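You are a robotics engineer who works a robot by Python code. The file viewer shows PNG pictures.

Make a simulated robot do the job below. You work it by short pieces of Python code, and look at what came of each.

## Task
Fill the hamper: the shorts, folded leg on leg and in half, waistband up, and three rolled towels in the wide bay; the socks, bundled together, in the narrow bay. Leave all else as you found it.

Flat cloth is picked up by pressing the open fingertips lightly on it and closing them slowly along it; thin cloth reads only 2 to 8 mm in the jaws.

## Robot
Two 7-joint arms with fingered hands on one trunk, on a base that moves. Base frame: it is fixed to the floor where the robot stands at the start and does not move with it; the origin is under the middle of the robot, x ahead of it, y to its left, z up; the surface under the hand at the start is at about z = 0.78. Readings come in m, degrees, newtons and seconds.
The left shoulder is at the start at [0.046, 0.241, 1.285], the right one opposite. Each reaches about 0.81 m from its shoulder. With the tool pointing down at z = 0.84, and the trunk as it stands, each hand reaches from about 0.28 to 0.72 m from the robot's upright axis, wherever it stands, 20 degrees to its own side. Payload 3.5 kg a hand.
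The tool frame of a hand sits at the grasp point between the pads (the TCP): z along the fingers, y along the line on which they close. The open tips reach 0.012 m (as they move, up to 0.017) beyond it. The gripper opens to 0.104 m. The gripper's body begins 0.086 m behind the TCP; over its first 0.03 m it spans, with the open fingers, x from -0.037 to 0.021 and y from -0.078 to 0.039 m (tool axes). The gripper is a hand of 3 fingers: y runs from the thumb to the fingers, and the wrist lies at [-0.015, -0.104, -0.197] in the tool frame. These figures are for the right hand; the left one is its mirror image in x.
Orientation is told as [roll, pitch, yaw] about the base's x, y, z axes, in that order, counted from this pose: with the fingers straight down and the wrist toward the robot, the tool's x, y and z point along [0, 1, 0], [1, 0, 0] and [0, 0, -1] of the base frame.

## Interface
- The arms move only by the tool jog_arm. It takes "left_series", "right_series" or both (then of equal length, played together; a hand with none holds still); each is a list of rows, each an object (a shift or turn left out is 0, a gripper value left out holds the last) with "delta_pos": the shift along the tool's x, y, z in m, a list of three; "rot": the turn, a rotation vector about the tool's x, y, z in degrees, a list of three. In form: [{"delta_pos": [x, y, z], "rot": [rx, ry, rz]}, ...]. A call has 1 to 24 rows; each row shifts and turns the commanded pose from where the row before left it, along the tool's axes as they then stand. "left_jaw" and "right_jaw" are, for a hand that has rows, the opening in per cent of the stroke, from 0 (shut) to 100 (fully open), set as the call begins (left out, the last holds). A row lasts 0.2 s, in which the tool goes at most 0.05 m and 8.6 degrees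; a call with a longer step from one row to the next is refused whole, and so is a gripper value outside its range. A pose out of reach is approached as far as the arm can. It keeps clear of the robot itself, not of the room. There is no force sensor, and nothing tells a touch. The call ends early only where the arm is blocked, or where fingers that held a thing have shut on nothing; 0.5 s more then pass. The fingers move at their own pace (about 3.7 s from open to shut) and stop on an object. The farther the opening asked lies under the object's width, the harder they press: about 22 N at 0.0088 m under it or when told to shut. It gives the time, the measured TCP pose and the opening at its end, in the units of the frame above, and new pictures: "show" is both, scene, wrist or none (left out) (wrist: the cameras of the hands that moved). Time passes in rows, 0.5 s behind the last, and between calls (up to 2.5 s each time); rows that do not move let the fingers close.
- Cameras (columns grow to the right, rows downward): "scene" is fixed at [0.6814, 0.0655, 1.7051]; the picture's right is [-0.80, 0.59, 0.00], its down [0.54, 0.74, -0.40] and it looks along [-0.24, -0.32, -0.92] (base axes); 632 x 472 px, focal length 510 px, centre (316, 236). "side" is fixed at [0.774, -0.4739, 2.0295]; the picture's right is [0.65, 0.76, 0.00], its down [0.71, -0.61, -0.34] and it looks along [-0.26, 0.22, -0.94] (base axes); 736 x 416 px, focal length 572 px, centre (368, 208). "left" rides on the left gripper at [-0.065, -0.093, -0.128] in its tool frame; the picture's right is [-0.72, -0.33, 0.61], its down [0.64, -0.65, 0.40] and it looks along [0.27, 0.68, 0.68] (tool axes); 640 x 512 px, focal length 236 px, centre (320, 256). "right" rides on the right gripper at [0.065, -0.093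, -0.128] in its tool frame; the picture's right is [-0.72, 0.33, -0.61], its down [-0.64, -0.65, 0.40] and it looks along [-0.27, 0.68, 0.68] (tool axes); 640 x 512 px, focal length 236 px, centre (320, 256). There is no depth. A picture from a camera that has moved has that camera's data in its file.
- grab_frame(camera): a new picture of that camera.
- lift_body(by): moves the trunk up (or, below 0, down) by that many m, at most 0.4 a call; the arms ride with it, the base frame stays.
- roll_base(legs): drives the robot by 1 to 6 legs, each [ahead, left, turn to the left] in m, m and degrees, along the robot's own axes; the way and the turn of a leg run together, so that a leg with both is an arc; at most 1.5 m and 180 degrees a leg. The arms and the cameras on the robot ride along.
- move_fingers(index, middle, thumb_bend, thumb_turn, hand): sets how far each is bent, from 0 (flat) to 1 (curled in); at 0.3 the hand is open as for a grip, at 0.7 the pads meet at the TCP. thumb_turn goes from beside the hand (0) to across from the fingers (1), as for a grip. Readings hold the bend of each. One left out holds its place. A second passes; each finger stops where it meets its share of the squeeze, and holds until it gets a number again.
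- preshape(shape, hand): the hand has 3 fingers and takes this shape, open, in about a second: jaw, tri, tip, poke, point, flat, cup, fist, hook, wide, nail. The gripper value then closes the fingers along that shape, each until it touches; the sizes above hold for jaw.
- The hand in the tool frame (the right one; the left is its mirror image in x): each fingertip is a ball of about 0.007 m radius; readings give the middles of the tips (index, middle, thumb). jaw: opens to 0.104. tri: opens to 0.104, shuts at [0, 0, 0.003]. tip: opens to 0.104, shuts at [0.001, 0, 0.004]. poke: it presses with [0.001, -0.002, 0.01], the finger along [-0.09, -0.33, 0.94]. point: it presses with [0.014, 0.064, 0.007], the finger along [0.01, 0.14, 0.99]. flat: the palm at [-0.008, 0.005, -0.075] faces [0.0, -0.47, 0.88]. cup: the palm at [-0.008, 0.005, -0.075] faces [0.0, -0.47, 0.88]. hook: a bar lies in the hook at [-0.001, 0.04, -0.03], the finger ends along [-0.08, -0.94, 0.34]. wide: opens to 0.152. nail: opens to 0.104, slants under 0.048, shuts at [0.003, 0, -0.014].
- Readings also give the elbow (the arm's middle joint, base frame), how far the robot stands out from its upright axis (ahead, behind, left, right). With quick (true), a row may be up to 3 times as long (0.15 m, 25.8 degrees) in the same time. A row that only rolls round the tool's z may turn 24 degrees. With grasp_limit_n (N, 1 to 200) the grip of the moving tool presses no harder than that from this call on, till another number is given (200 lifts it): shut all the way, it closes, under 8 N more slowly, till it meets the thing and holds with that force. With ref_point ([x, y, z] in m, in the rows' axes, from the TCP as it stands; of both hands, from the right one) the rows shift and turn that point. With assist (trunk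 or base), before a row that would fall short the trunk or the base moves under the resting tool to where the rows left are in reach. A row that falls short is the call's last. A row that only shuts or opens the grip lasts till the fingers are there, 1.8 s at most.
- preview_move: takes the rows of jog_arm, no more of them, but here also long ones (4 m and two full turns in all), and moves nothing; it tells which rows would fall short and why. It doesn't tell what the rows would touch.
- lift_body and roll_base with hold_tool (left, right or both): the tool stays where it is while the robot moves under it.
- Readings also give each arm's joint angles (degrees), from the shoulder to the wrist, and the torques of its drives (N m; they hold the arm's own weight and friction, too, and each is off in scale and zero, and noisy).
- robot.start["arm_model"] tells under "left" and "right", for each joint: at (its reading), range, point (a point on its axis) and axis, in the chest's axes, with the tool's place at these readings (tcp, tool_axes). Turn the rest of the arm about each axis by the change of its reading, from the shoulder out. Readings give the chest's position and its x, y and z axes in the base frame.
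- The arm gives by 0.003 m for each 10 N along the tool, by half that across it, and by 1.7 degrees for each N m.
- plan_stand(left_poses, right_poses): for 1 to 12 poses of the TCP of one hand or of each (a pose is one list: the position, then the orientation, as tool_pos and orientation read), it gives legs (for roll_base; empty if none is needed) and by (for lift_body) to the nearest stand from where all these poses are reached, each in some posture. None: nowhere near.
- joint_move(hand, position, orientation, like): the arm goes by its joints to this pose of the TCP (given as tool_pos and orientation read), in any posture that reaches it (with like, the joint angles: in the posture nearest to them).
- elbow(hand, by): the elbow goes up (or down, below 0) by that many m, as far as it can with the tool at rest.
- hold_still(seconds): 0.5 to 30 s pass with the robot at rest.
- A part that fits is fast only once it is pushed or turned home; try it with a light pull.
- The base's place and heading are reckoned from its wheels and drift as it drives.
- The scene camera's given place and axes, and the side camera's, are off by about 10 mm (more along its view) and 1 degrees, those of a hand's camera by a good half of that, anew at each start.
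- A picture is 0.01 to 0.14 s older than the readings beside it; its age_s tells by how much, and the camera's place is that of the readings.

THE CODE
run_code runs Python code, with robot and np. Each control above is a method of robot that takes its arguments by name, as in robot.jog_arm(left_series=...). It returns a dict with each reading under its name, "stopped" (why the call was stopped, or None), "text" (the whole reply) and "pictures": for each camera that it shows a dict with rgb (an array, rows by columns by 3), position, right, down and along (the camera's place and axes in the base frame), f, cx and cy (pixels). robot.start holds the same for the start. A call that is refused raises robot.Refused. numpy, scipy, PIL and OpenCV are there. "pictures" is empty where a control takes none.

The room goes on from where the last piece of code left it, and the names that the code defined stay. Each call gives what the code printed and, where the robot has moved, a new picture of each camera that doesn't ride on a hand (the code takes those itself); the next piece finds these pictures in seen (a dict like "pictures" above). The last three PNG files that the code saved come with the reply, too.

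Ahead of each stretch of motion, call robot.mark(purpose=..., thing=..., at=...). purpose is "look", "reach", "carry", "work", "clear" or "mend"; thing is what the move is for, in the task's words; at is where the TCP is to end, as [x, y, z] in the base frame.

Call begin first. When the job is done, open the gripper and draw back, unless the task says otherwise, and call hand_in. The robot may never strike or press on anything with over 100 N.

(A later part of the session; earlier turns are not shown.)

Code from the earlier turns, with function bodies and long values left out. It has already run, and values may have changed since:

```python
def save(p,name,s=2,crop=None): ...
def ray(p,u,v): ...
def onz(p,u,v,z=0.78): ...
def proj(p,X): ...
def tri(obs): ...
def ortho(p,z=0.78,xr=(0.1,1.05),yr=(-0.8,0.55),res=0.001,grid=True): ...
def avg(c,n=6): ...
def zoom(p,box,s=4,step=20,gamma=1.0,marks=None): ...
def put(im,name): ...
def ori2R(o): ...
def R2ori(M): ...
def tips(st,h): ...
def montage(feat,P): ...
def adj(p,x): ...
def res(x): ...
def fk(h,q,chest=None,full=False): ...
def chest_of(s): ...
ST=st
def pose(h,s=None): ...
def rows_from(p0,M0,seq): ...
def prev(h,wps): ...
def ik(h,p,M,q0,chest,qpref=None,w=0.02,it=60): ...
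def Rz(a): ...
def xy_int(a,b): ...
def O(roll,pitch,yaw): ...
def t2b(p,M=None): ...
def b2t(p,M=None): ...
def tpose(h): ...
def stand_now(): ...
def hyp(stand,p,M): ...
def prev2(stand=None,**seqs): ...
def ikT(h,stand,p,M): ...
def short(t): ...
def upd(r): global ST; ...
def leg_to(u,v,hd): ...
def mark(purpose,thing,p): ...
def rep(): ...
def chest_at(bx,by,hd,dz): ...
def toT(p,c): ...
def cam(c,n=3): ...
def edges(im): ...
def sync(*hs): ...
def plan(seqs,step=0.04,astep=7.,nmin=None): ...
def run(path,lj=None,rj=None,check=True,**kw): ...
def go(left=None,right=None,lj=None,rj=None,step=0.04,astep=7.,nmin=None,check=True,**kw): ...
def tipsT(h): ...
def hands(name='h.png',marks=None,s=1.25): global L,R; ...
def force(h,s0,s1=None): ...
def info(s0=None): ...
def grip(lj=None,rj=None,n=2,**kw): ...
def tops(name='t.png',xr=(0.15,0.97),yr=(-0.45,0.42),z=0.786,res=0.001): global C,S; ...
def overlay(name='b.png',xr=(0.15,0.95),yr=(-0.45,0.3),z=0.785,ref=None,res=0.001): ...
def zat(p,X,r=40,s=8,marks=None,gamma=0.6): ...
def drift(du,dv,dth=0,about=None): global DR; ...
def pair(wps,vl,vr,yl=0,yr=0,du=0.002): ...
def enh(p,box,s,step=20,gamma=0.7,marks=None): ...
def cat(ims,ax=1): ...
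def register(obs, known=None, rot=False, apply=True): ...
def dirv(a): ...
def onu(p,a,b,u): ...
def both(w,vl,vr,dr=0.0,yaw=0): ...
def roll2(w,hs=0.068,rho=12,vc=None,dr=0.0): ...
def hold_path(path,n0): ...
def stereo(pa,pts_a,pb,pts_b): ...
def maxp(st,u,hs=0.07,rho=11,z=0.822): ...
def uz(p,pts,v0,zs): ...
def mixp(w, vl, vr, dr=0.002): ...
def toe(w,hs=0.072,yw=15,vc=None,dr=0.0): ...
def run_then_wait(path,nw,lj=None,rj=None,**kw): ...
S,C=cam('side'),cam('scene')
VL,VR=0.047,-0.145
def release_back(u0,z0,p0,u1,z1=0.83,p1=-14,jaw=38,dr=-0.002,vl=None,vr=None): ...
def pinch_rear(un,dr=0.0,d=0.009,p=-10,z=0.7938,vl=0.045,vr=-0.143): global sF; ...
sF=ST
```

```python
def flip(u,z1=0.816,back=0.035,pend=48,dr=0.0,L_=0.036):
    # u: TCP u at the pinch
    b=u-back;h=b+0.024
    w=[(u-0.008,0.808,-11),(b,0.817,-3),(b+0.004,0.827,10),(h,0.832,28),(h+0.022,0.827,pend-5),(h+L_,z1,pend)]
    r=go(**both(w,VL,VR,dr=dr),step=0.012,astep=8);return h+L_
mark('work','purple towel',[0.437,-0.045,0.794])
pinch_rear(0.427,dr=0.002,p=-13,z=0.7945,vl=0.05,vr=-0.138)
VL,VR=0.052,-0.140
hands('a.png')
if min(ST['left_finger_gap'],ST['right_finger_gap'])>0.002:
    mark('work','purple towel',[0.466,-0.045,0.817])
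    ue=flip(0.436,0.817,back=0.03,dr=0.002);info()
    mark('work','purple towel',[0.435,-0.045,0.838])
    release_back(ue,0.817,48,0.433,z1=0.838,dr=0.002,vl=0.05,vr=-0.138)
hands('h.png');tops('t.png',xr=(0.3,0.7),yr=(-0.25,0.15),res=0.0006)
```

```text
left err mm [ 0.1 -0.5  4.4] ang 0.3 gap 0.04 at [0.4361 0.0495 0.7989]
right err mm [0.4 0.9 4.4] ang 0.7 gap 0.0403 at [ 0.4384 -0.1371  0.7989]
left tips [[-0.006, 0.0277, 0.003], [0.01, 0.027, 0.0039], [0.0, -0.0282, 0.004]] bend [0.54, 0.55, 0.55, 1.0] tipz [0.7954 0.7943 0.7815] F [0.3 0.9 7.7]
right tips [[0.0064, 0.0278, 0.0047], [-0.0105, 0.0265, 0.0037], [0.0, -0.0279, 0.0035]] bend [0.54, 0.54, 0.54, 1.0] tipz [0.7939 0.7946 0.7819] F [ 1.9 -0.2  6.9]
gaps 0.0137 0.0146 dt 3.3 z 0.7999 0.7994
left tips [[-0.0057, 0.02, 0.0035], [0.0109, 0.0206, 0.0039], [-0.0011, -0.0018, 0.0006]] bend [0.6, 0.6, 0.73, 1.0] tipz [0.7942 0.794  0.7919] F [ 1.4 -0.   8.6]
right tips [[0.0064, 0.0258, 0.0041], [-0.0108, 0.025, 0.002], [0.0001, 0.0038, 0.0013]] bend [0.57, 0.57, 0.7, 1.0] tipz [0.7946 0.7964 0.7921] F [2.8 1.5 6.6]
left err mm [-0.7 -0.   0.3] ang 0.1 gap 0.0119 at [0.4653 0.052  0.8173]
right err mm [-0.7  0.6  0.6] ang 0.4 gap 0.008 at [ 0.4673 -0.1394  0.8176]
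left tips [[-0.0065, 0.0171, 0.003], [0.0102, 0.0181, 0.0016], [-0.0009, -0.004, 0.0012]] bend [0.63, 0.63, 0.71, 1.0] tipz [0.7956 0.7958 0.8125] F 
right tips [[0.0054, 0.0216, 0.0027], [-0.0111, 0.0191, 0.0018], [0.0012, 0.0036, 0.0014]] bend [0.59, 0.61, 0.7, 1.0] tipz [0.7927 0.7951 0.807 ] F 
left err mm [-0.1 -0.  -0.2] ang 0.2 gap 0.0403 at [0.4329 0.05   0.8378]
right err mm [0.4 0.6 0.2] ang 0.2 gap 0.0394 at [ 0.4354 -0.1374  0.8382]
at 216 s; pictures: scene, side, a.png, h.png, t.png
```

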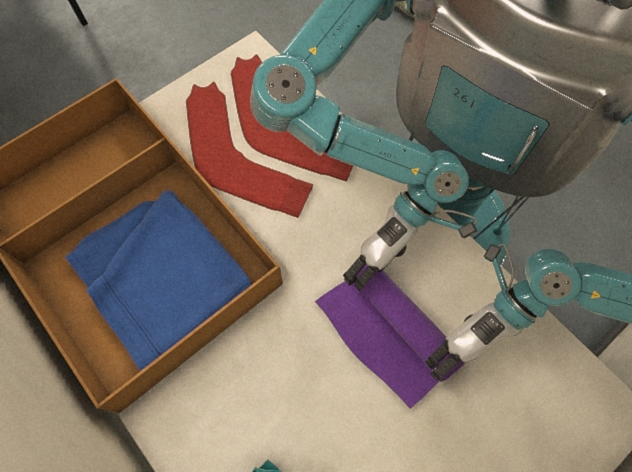

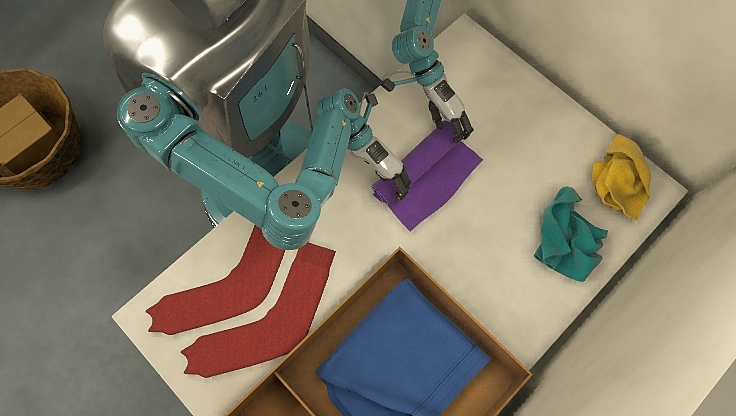

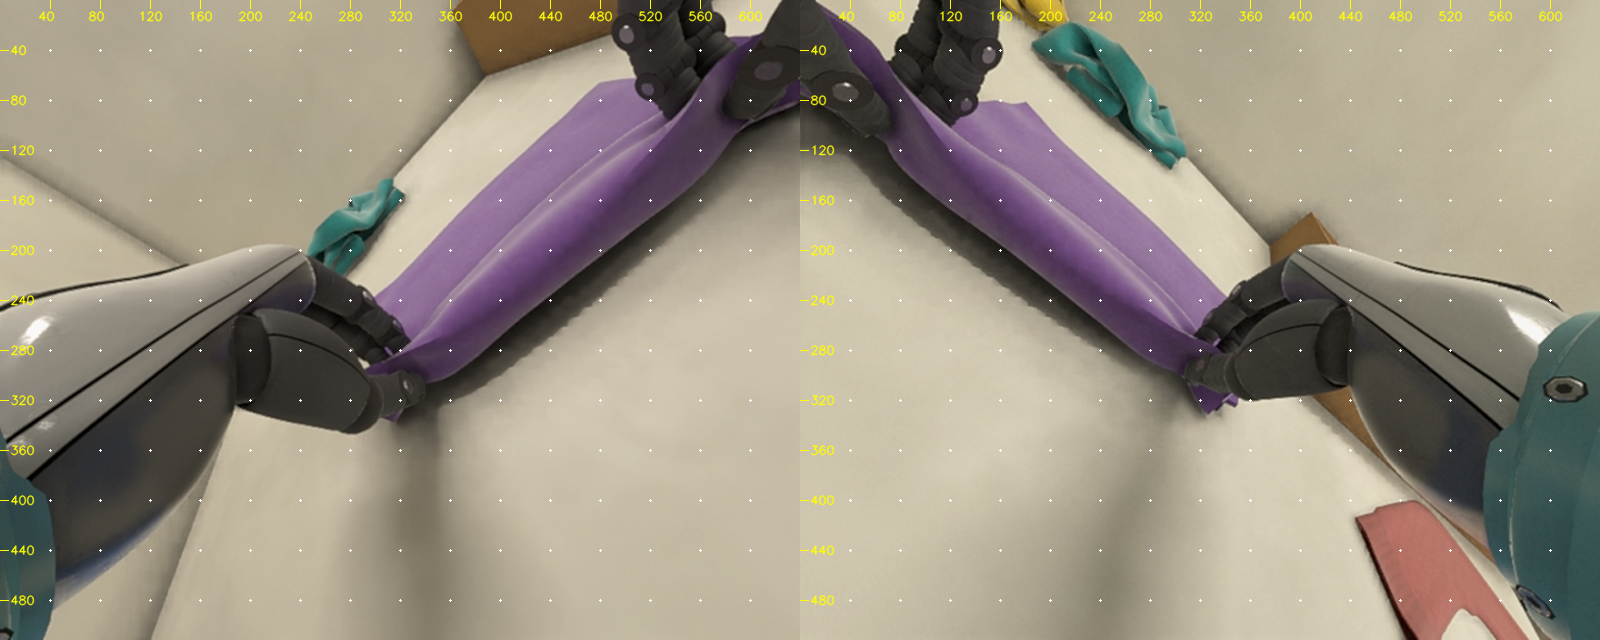

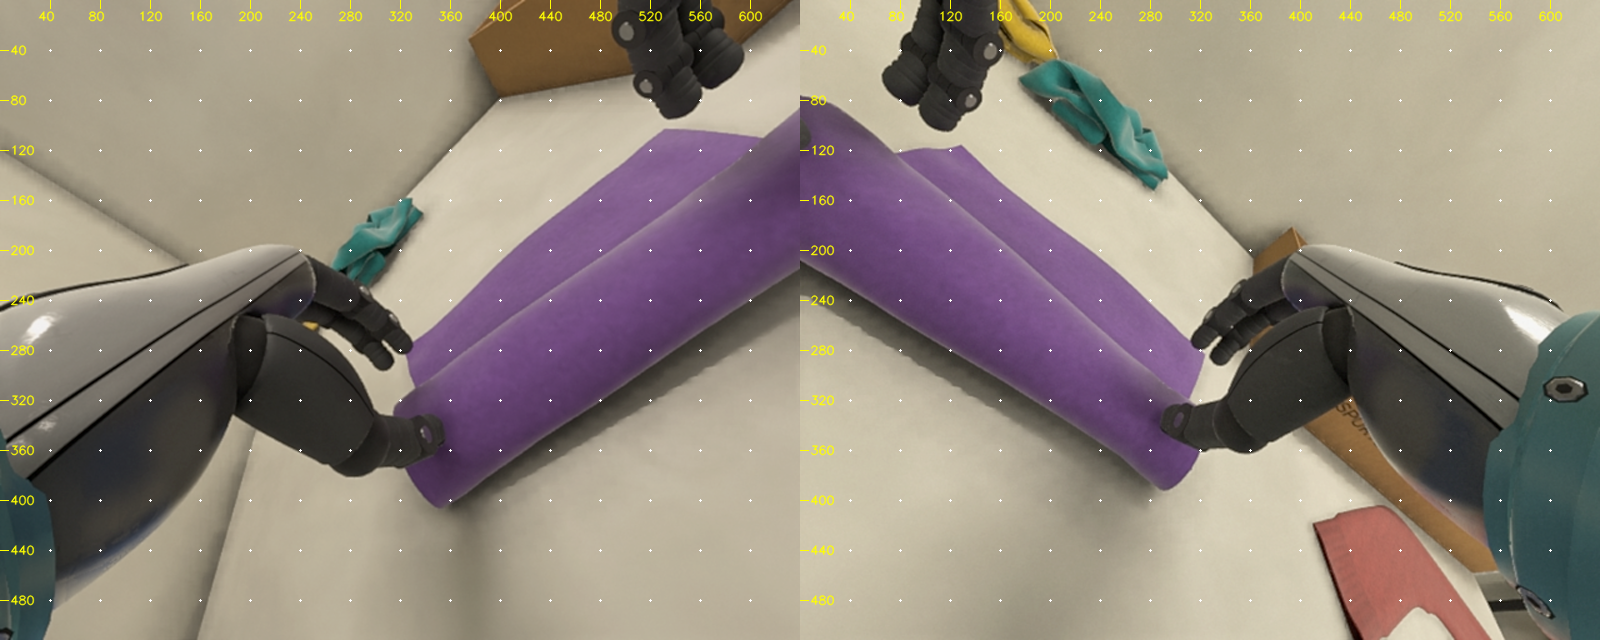

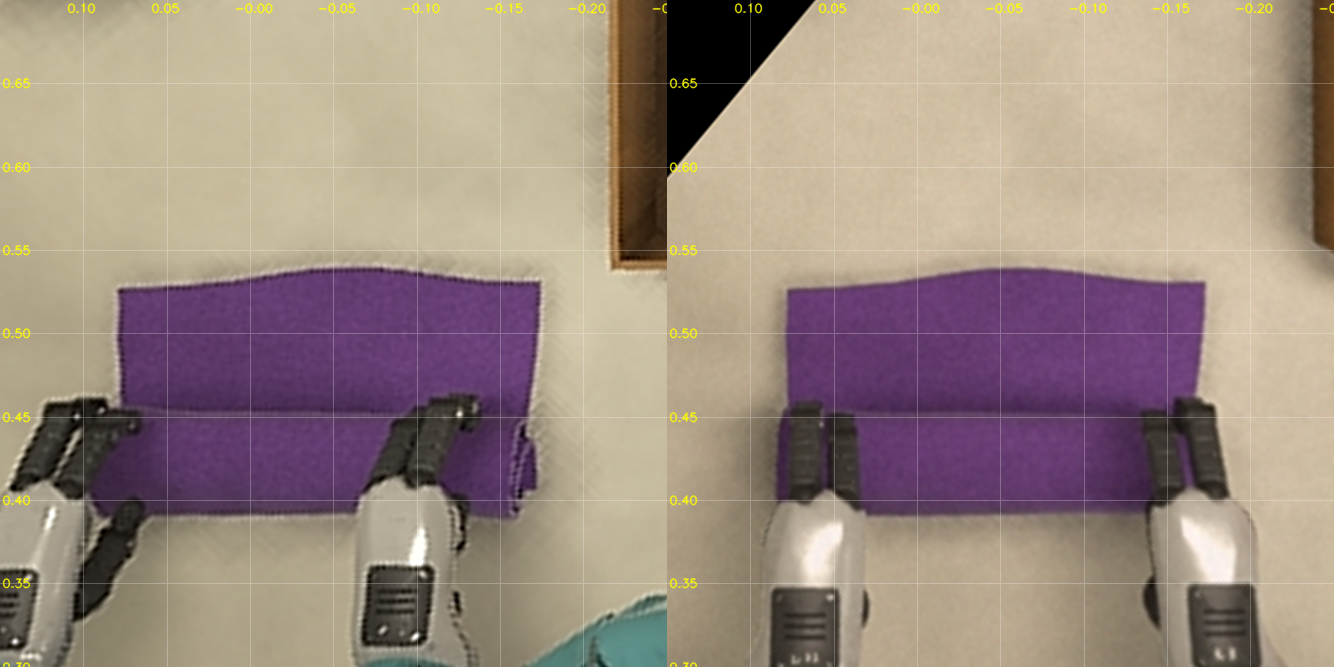

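```python
mark('work','purple towel',[0.402,-0.045,0.797])
sF=ST
go(**both([(0.402,0.826,-20),(0.401,0.808,-22),(0.401,0.7975,-22)],0.05,-0.138,dr=0.001),step=[0.02,0.015,0.007]);info(sF)
grip(0,0,n=1);info(sF)
hands('a.png')
if min(ST['left_finger_gap'],ST['right_finger_gap'])>0.002:
    mark('work','purple towel',[0.508,-0.045,0.818])
    go(**both([(0.406,0.820,-6),(0.427,0.835,12),(0.457,0.839,28),(0.488,0.831,39),(0.508,0.818,42)],VL,VR,dr=0.002),step=0.014,astep=8);info()
hands('h.png');tops('t.png',xr=(0.3,0.7),yr=(-0.25,0.15),res=0.0006)
```

```text
left err mm [-0.7 -0.5  4.1] ang 0.1 gap 0.0402 at [0.4003 0.0495 0.8016]
right err mm [-1.7  0.6  4.1] ang 0.3 gap 0.0392 at [ 0.4003 -0.1374  0.8016]
left tips [[-0.006, 0.0271, 0.0045], [0.0105, 0.0273, 0.0041], [0.0007, -0.0263, 0.0019]] bend [0.55, 0.55, 0.54, 1.0] tipz [0.8006 0.801  0.783 ] F [ 5.  -1.1  2.3]
right tips [[0.0066, 0.0262, 0.0043], [-0.0113, 0.0274, 0.0043], [-0.0002, -0.0264, 0.0032]] bend [0.55, 0.55, 0.55, 1.0] tipz [0.8004 0.8007 0.7818] F [0.1 0.8 5.9]
gaps 0.0024 0.0083 dt 2.9 z 0.8009 0.8006
left tips [[-0.0024, 0.0108, 0.0037], [0.0118, 0.0121, 0.0041], [0.0005, -0.0068, 0.0036]] bend [0.66, 0.66, 0.7, 1.0] tipz [0.7946 0.7947 0.788 ] F [ 6.1 -2.8  1.8]
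right tips [[0.0064, 0.0126, 0.0034], [-0.011, 0.014, 0.0041], [0.0008, -0.0074, 0.0023]] bend [0.65, 0.65, 0.68, 1.0] tipz [0.7953 0.7951 0.7887] F [4.  1.8 3.7]
left err mm [ 0.2 -0.8 -0.3] ang 0.4 gap 0.0018 at [0.5082 0.0512 0.8177]
right err mm [0.2 0.6 0.4] ang 0.3 gap 0.006 at [ 0.5102 -0.1394  0.8184]
left tips [[-0.0029, 0.0093, 0.0032], [0.0119, 0.0088, 0.0041], [0.0001, -0.0091, 0.0032]] bend [0.69, 0.69, 0.7, 1.0] tipz [0.8021 0.8017 0.8145] F 
right tips [[0.0064, 0.01, 0.0042], [-0.011, 0.0104, 0.0023], [0.0009, -0.0091, 0.0025]] bend [0.68, 0.69, 0.68, 1.0] tipz [0.8016 0.8027 0.8156] F
at 224 s; pictures: scene, side, a.png, h.png, t.png
```

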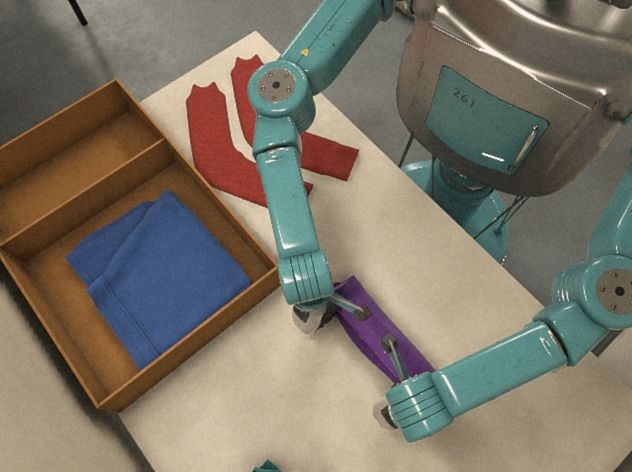

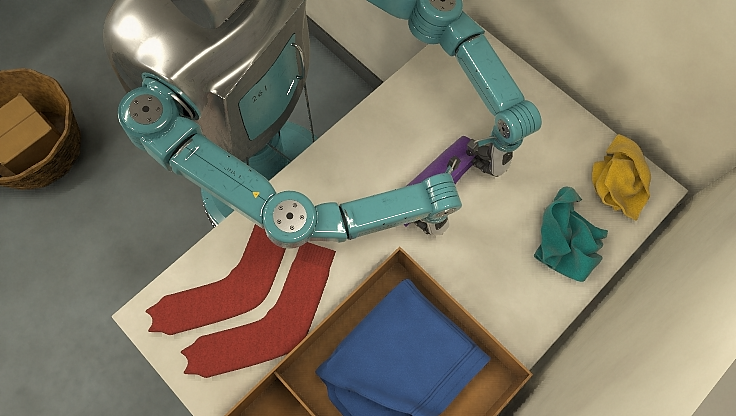

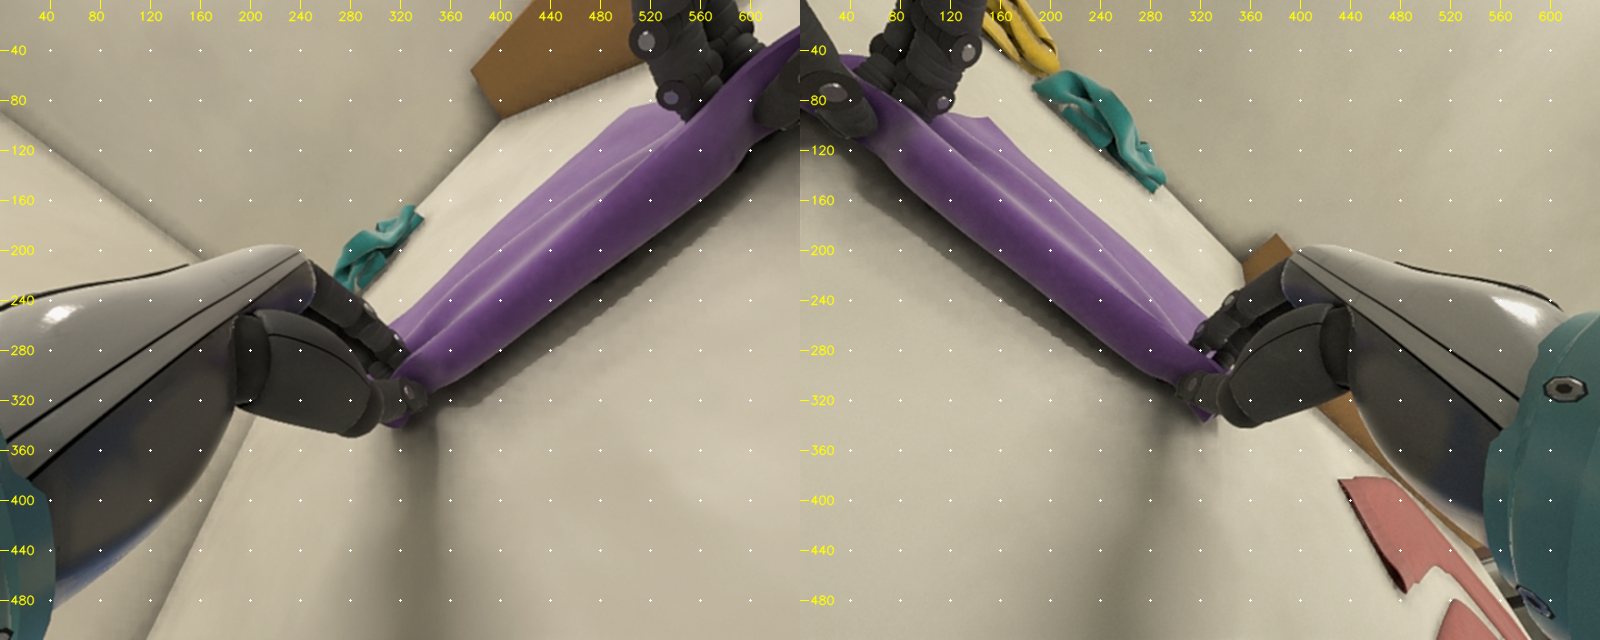

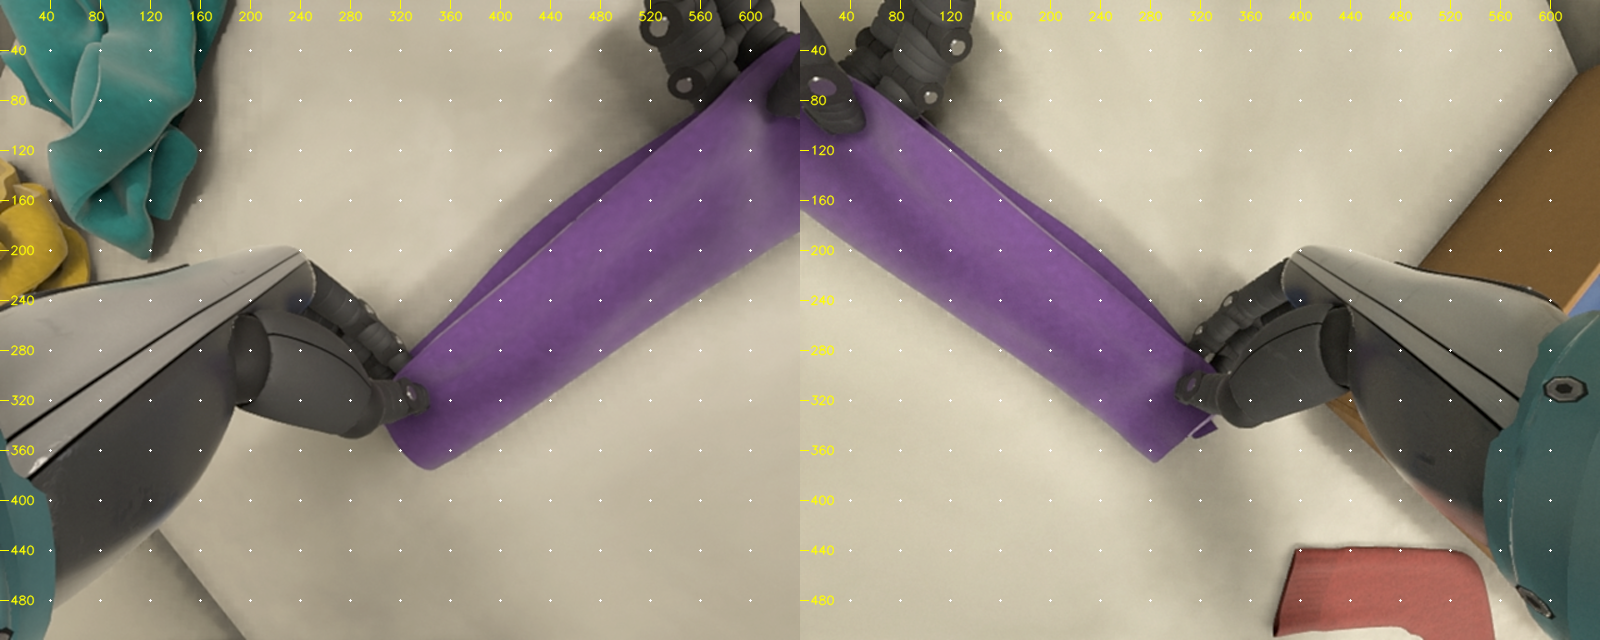

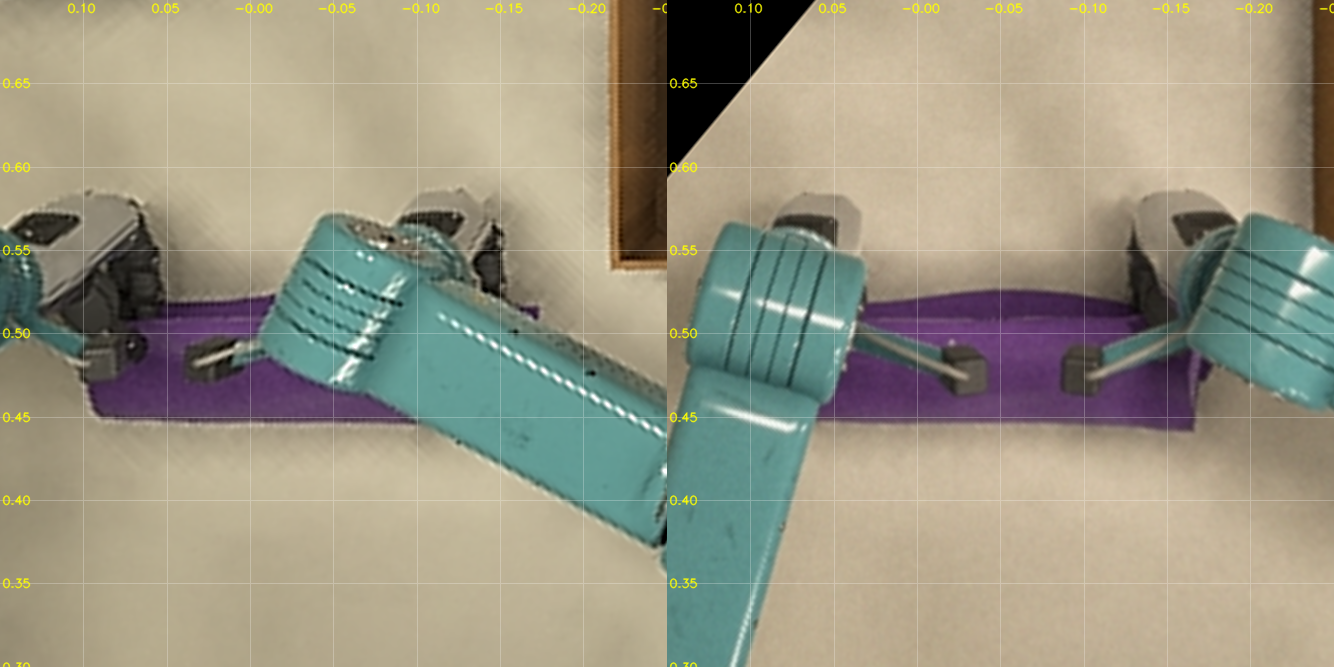

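```python
mark('reach','purple towel',[0.455,-0.045,0.84])
release_back(0.508,0.818,42,0.455,z1=0.842,p1=-18,dr=0.001,vl=0.05,vr=-0.138)
hands('h.png');tops('t.png',xr=(0.3,0.7),yr=(-0.25,0.15),res=0.0006)
put(zat(S,[0.48,-0.16,0.8],30,14),'a.png')
```

```text
left err mm [-0.4 -0.3 -0.2] ang 0.3 gap 0.0403 at [0.4546 0.0497 0.8418]
right err mm [-0.  -0.1 -0.2] ang 0.2 gap 0.041 at [ 0.456  -0.1381  0.8418]
at 226 s; pictures: scene, side, h.png, t.png, a.png
```

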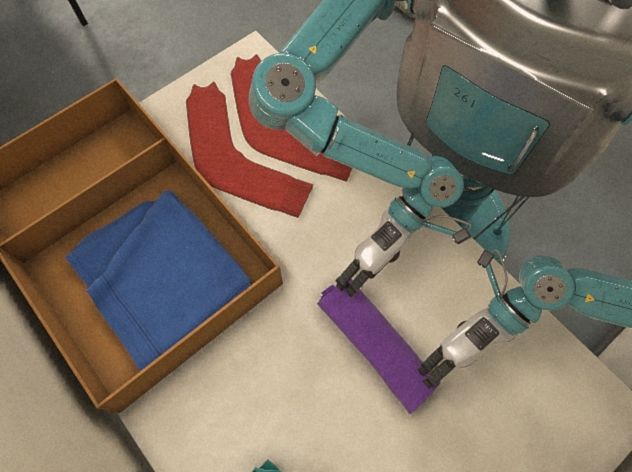

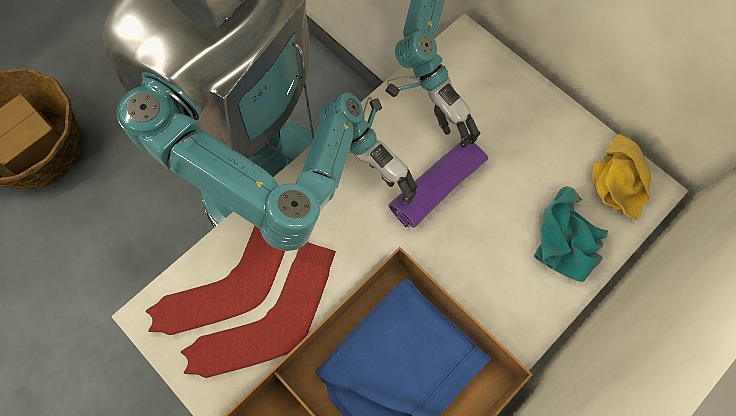

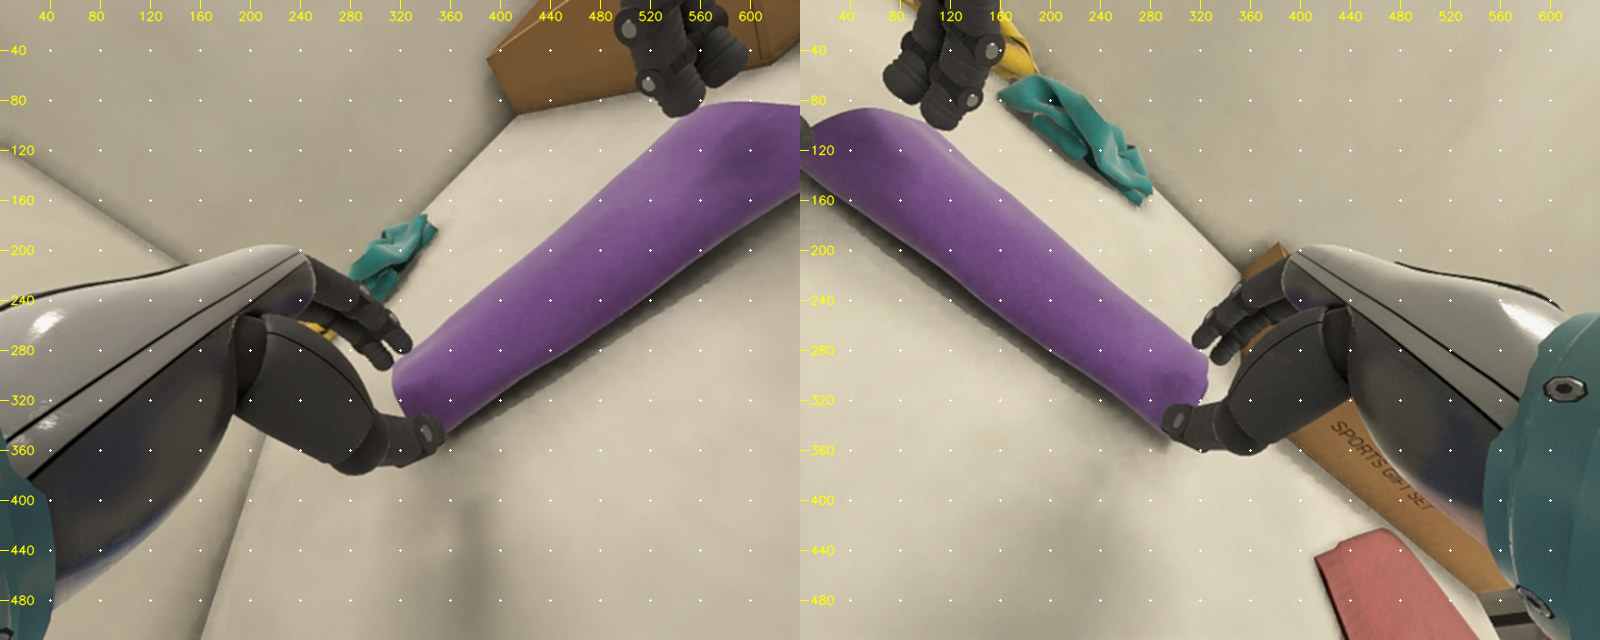

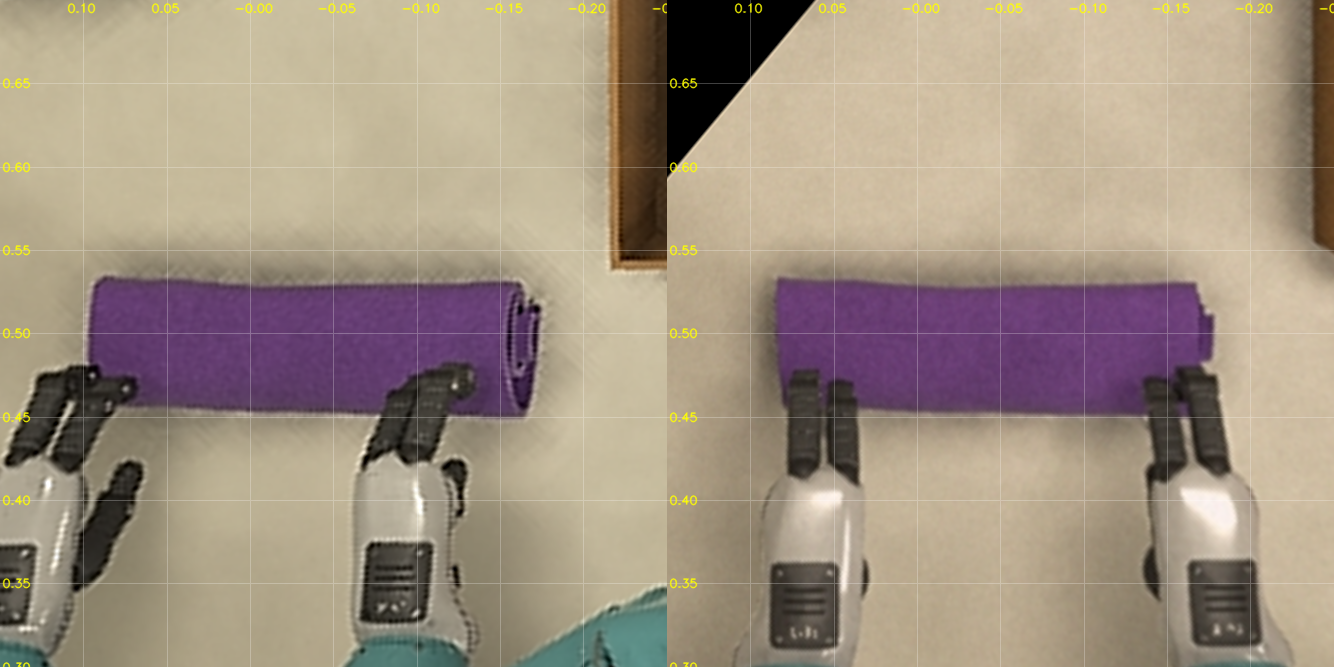

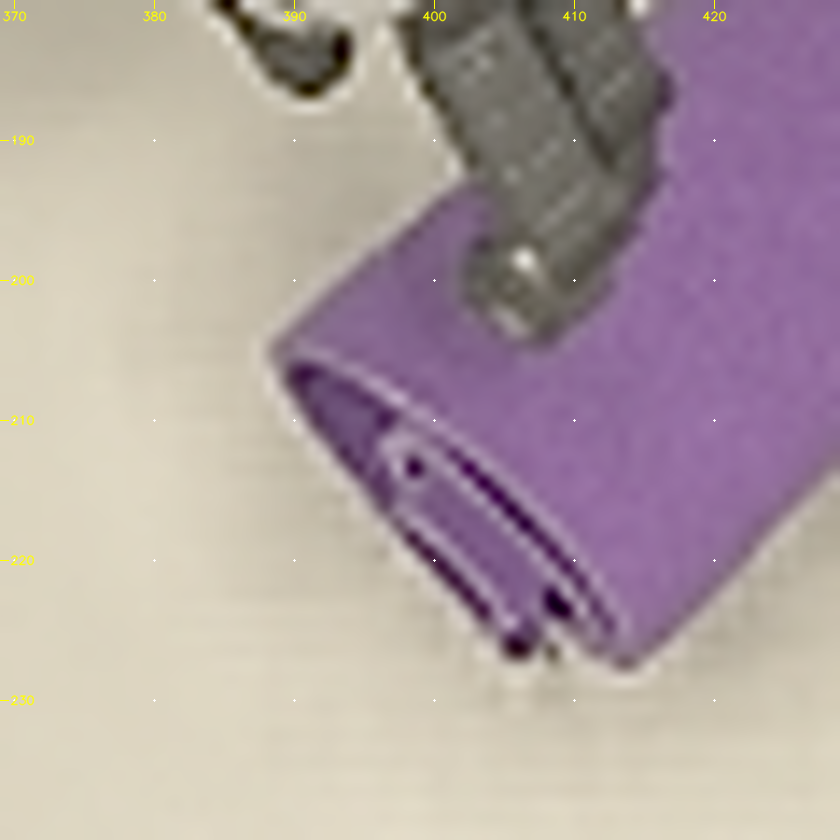

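```python
for st in[(0.035,-0.28,-10,-0.159),(0.035,-0.32,-6,-0.159),(0.035,-0.36,-4,-0.159),(0.02,-0.36,-4,-0.159)]:
    for p in(-10,-20,-30):
        w=[(0.56,0.97,-20),(0.70,0.96,p),(0.785,0.90,p),(0.765,0.825,p)]
        print(st,p,short(prev2(st,**both(w,-0.318,-0.506)))[:260])
tops('t.png',xr=(0.5,0.97),yr=(-0.8,-0.2),z=0.81,res=0.0007)
```

```text
(0.035, -0.28, -10, -0.159) -10 every row is in reach
(0.035, -0.28, -10, -0.159) -20 every row is in reach
(0.035, -0.28, -10, -0.159) -30 every row is in reach
(0.035, -0.32, -6, -0.159) -10 every row is in reach
(0.035, -0.32, -6, -0.159) -20 every row is in reach
(0.035, -0.32, -6, -0.159) -30 every row is in reach
(0.035, -0.36, -4, -0.159) -10 every row is in reach
(0.035, -0.36, -4, -0.159) -20 every row is in reach
(0.035, -0.36, -4, -0.159) -30 every row is in reach
(0.02, -0.36, -4, -0.159) -10 every row is in reach
(0.02, -0.36, -4, -0.159) -20 every row is in reach
(0.02, -0.36, -4, -0.159) -30 every row is in reach
at 226 s; pictures: scene, side, t.png
```

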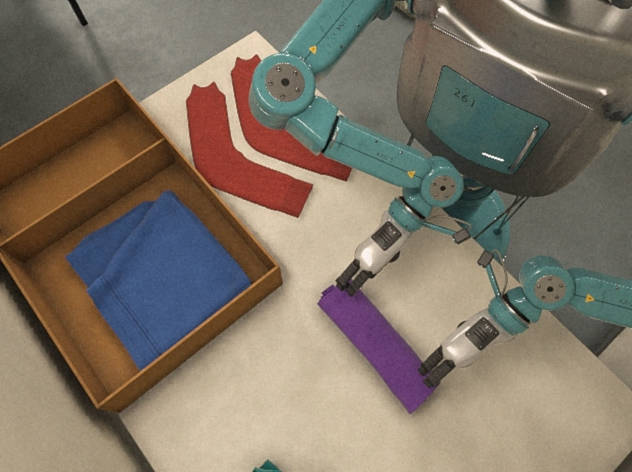

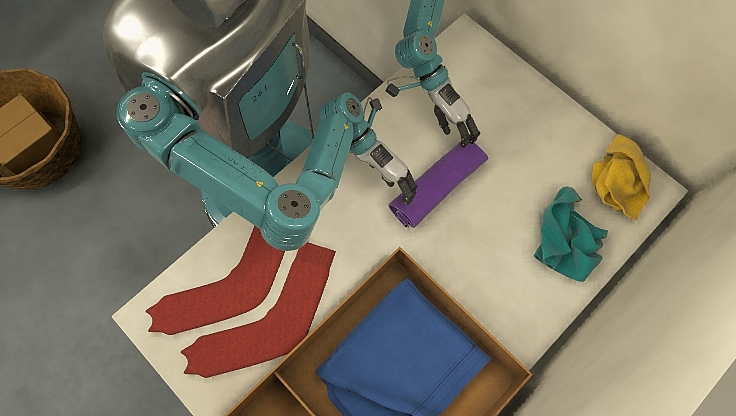

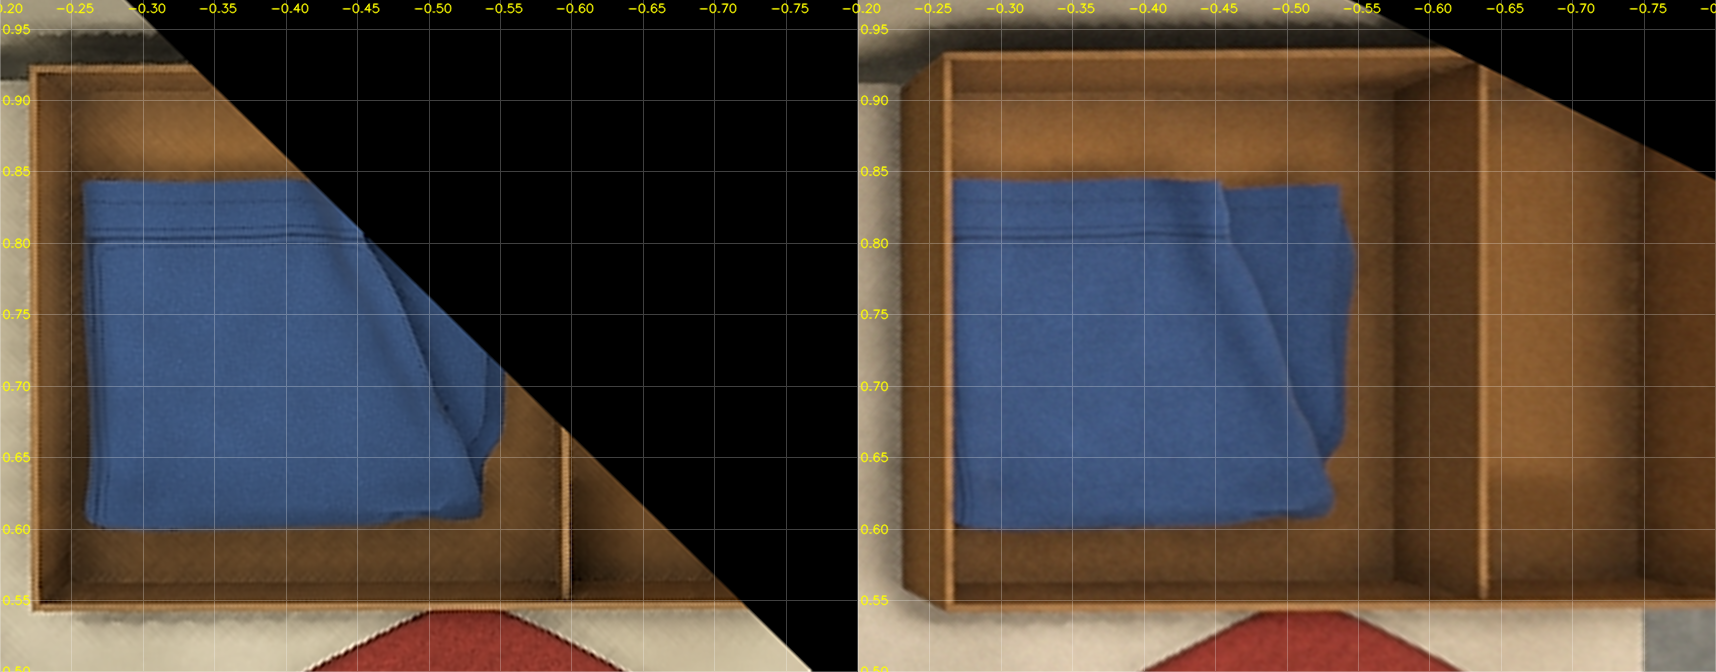

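```python
mark('reach','purple towel',[0.494,-0.043,0.80])
sF=ST
VL,VR=0.05,-0.137
p=plan(both([(0.475,0.846,-14),(0.494,0.84,-10),(0.494,0.82,-9),(0.494,0.8008,-9)],VL,VR,dr=-0.002),step=[0.007,0.006,0.008,0.007])
print(len(p['left']))
run(p,88,88);info(sF)
hands('a.png')
grip(22,22,n=2);info(sF)
hands('h.png');tops('t.png',xr=(0.3,0.7),yr=(-0.25,0.15),res=0.0006)
```

```text
12
left err mm [-0.1  0.2 -0.6] ang 0.3 gap 0.0919 at [0.4939 0.0502 0.8002]
right err mm [0.3 0.  0.3] ang 0.4 gap 0.091 at [ 0.4923 -0.137   0.8011]
left tips [[-0.0057, 0.053, 0.0047], [0.0104, 0.052, 0.0045], [0.0, -0.0542, 0.0026]] bend [0.34, 0.35, 0.35, 0.98] tipz [0.797  0.7969 0.7821] F [ 0.6  0.6 -1.9]
right tips [[0.005, 0.0529, 0.0042], [-0.011, 0.0524, 0.0042], [0.0001, -0.0535, 0.0028]] bend [0.35, 0.35, 0.35, 0.98] tipz [0.7982 0.7982 0.783 ] F [ 1.2  0.  -2.3]
gaps 0.0194 0.0226 dt 2.2 z 0.8008 0.8011
left tips [[-0.0067, 0.0127, 0.0032], [0.0109, 0.0132, 0.0028], [-0.0016, -0.02, 0.0032]] bend [0.66, 0.66, 0.6, 1.0] tipz [0.7927 0.7931 0.7874] F [ 2.7 -1.2 -2.2]
right tips [[0.0055, 0.0161, 0.004], [-0.0106, 0.0168, 0.0031], [0.0009, -0.0206, 0.003]] bend [0.63, 0.62, 0.6, 1.0] tipz [0.7926 0.7937 0.7879] F [ 1.7  1.2 -0.7]
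at 231 s; pictures: scene, side, a.png, h.png, t.png
```

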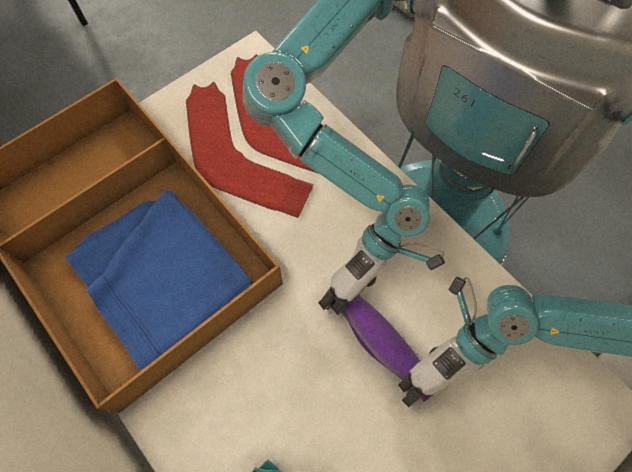

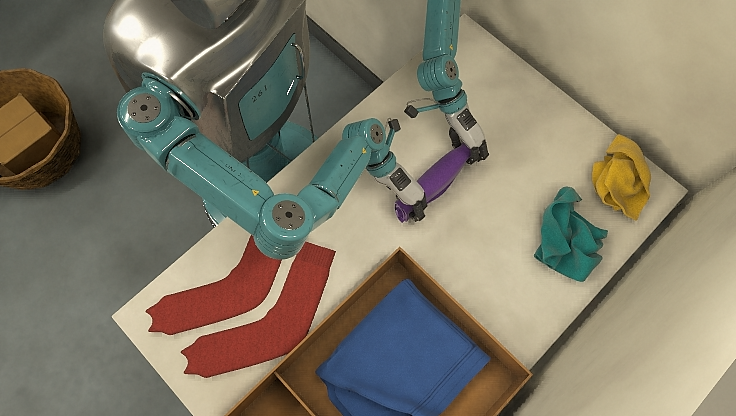

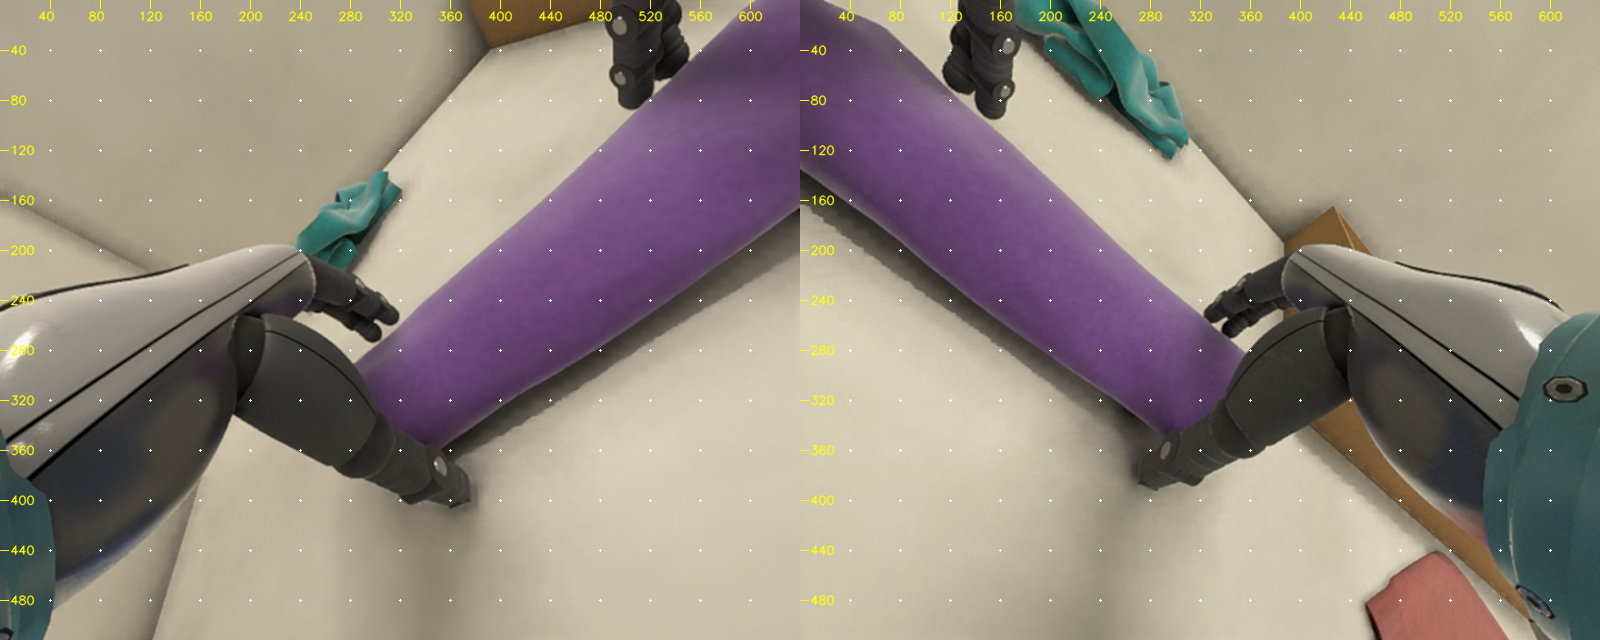

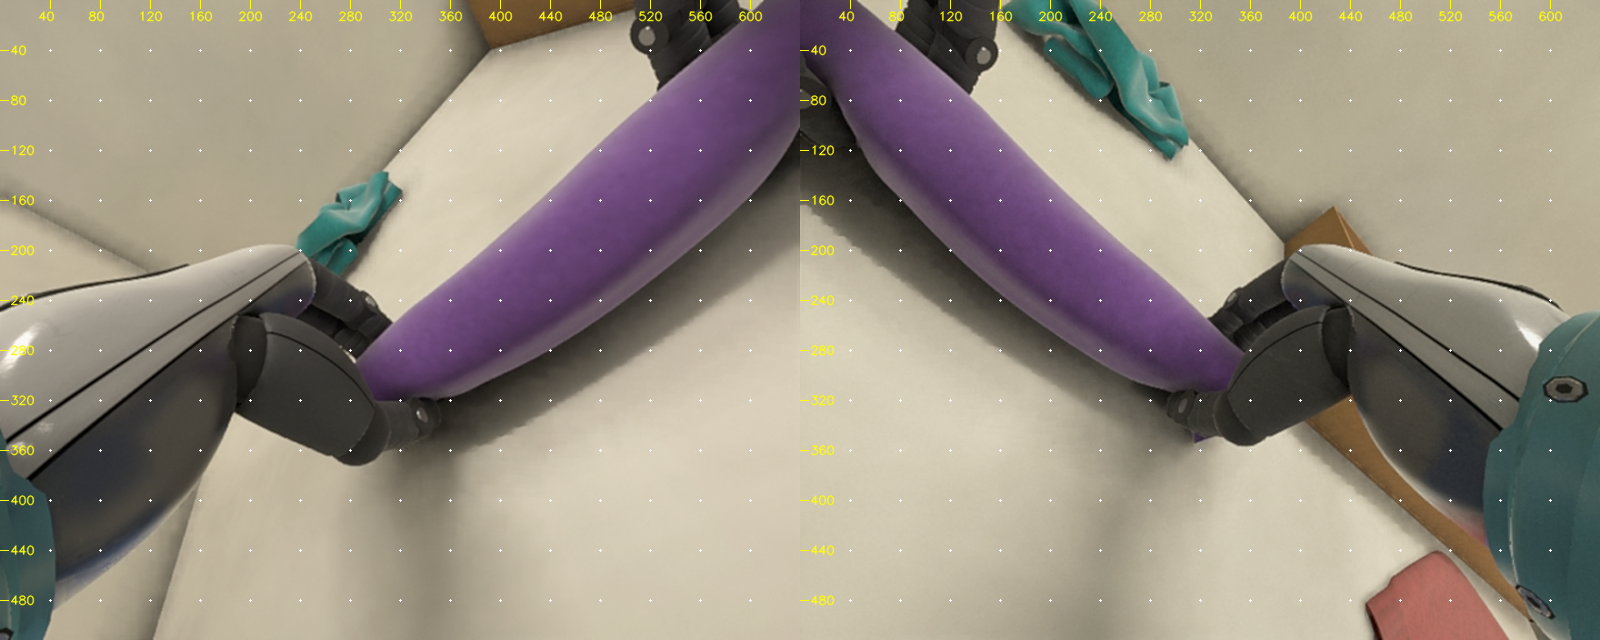

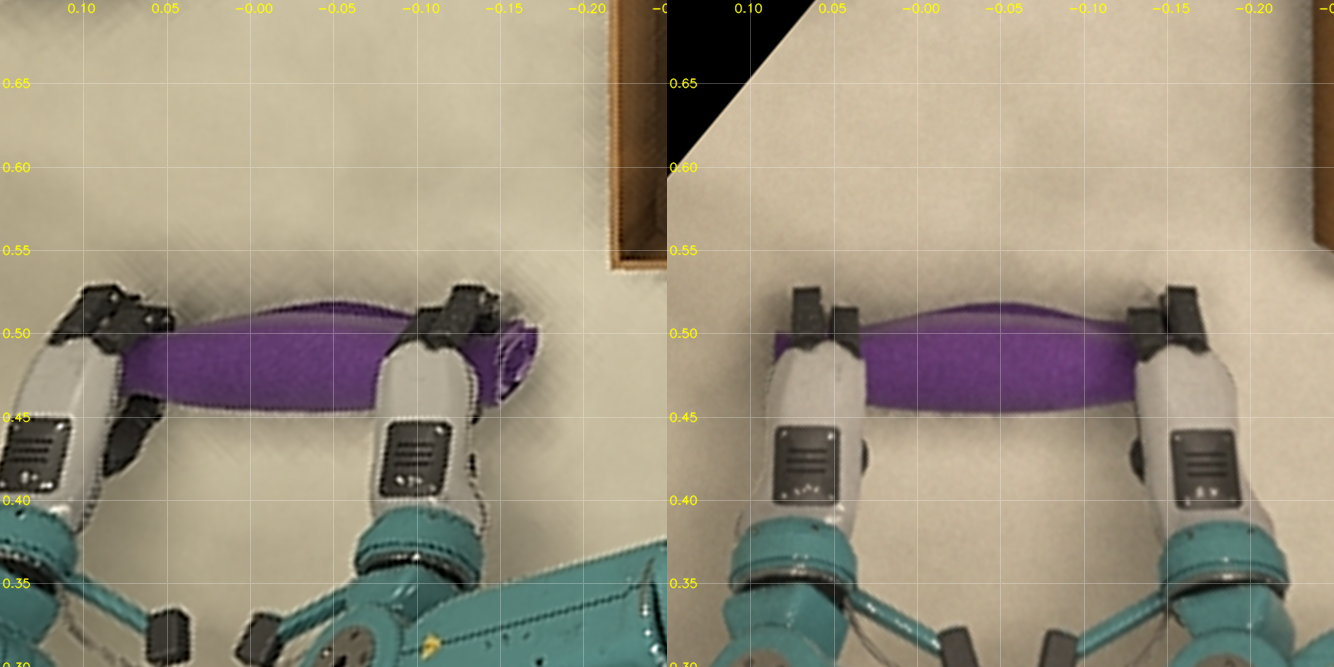

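```python
mark('carry','purple towel',[0.765,-0.405,0.83])
go(**both([(0.494,0.83,-9),(0.505,0.96,-12)],VL,VR,dr=-0.002),step=[0.015,0.035])
info()
hands('h.png');S,C=cam('side'),cam('scene')
put(cat([enh(S,(370,110,540,260),4.5),enh(C,(260,250,460,450),3.4)]),'a.png')
```

```text
left err mm [ 0.3  0.1 -0.4] ang 0.2 gap 0.0176 at [0.5053 0.0501 0.9596]
right err mm [-0.1  0.4  0.4] ang 0.1 gap 0.019 at [ 0.5029 -0.1366  0.9604]
left tips [[-0.0055, 0.0135, 0.0052], [0.011, 0.0128, 0.005], [-0.0018, -0.0237, 0.0028]] bend [0.64, 0.65, 0.59, 1.0] tipz [0.9503 0.9503 0.945 ] F 
right tips [[0.0059, 0.0166, 0.0052], [-0.0109, 0.0178, 0.0037], [0.0015, -0.0228, 0.0038]] bend [0.62, 0.62, 0.61, 1.0] tipz [0.9517 0.9535 0.945 ] F
at 233 s; pictures: scene, side, h.png, a.png
```

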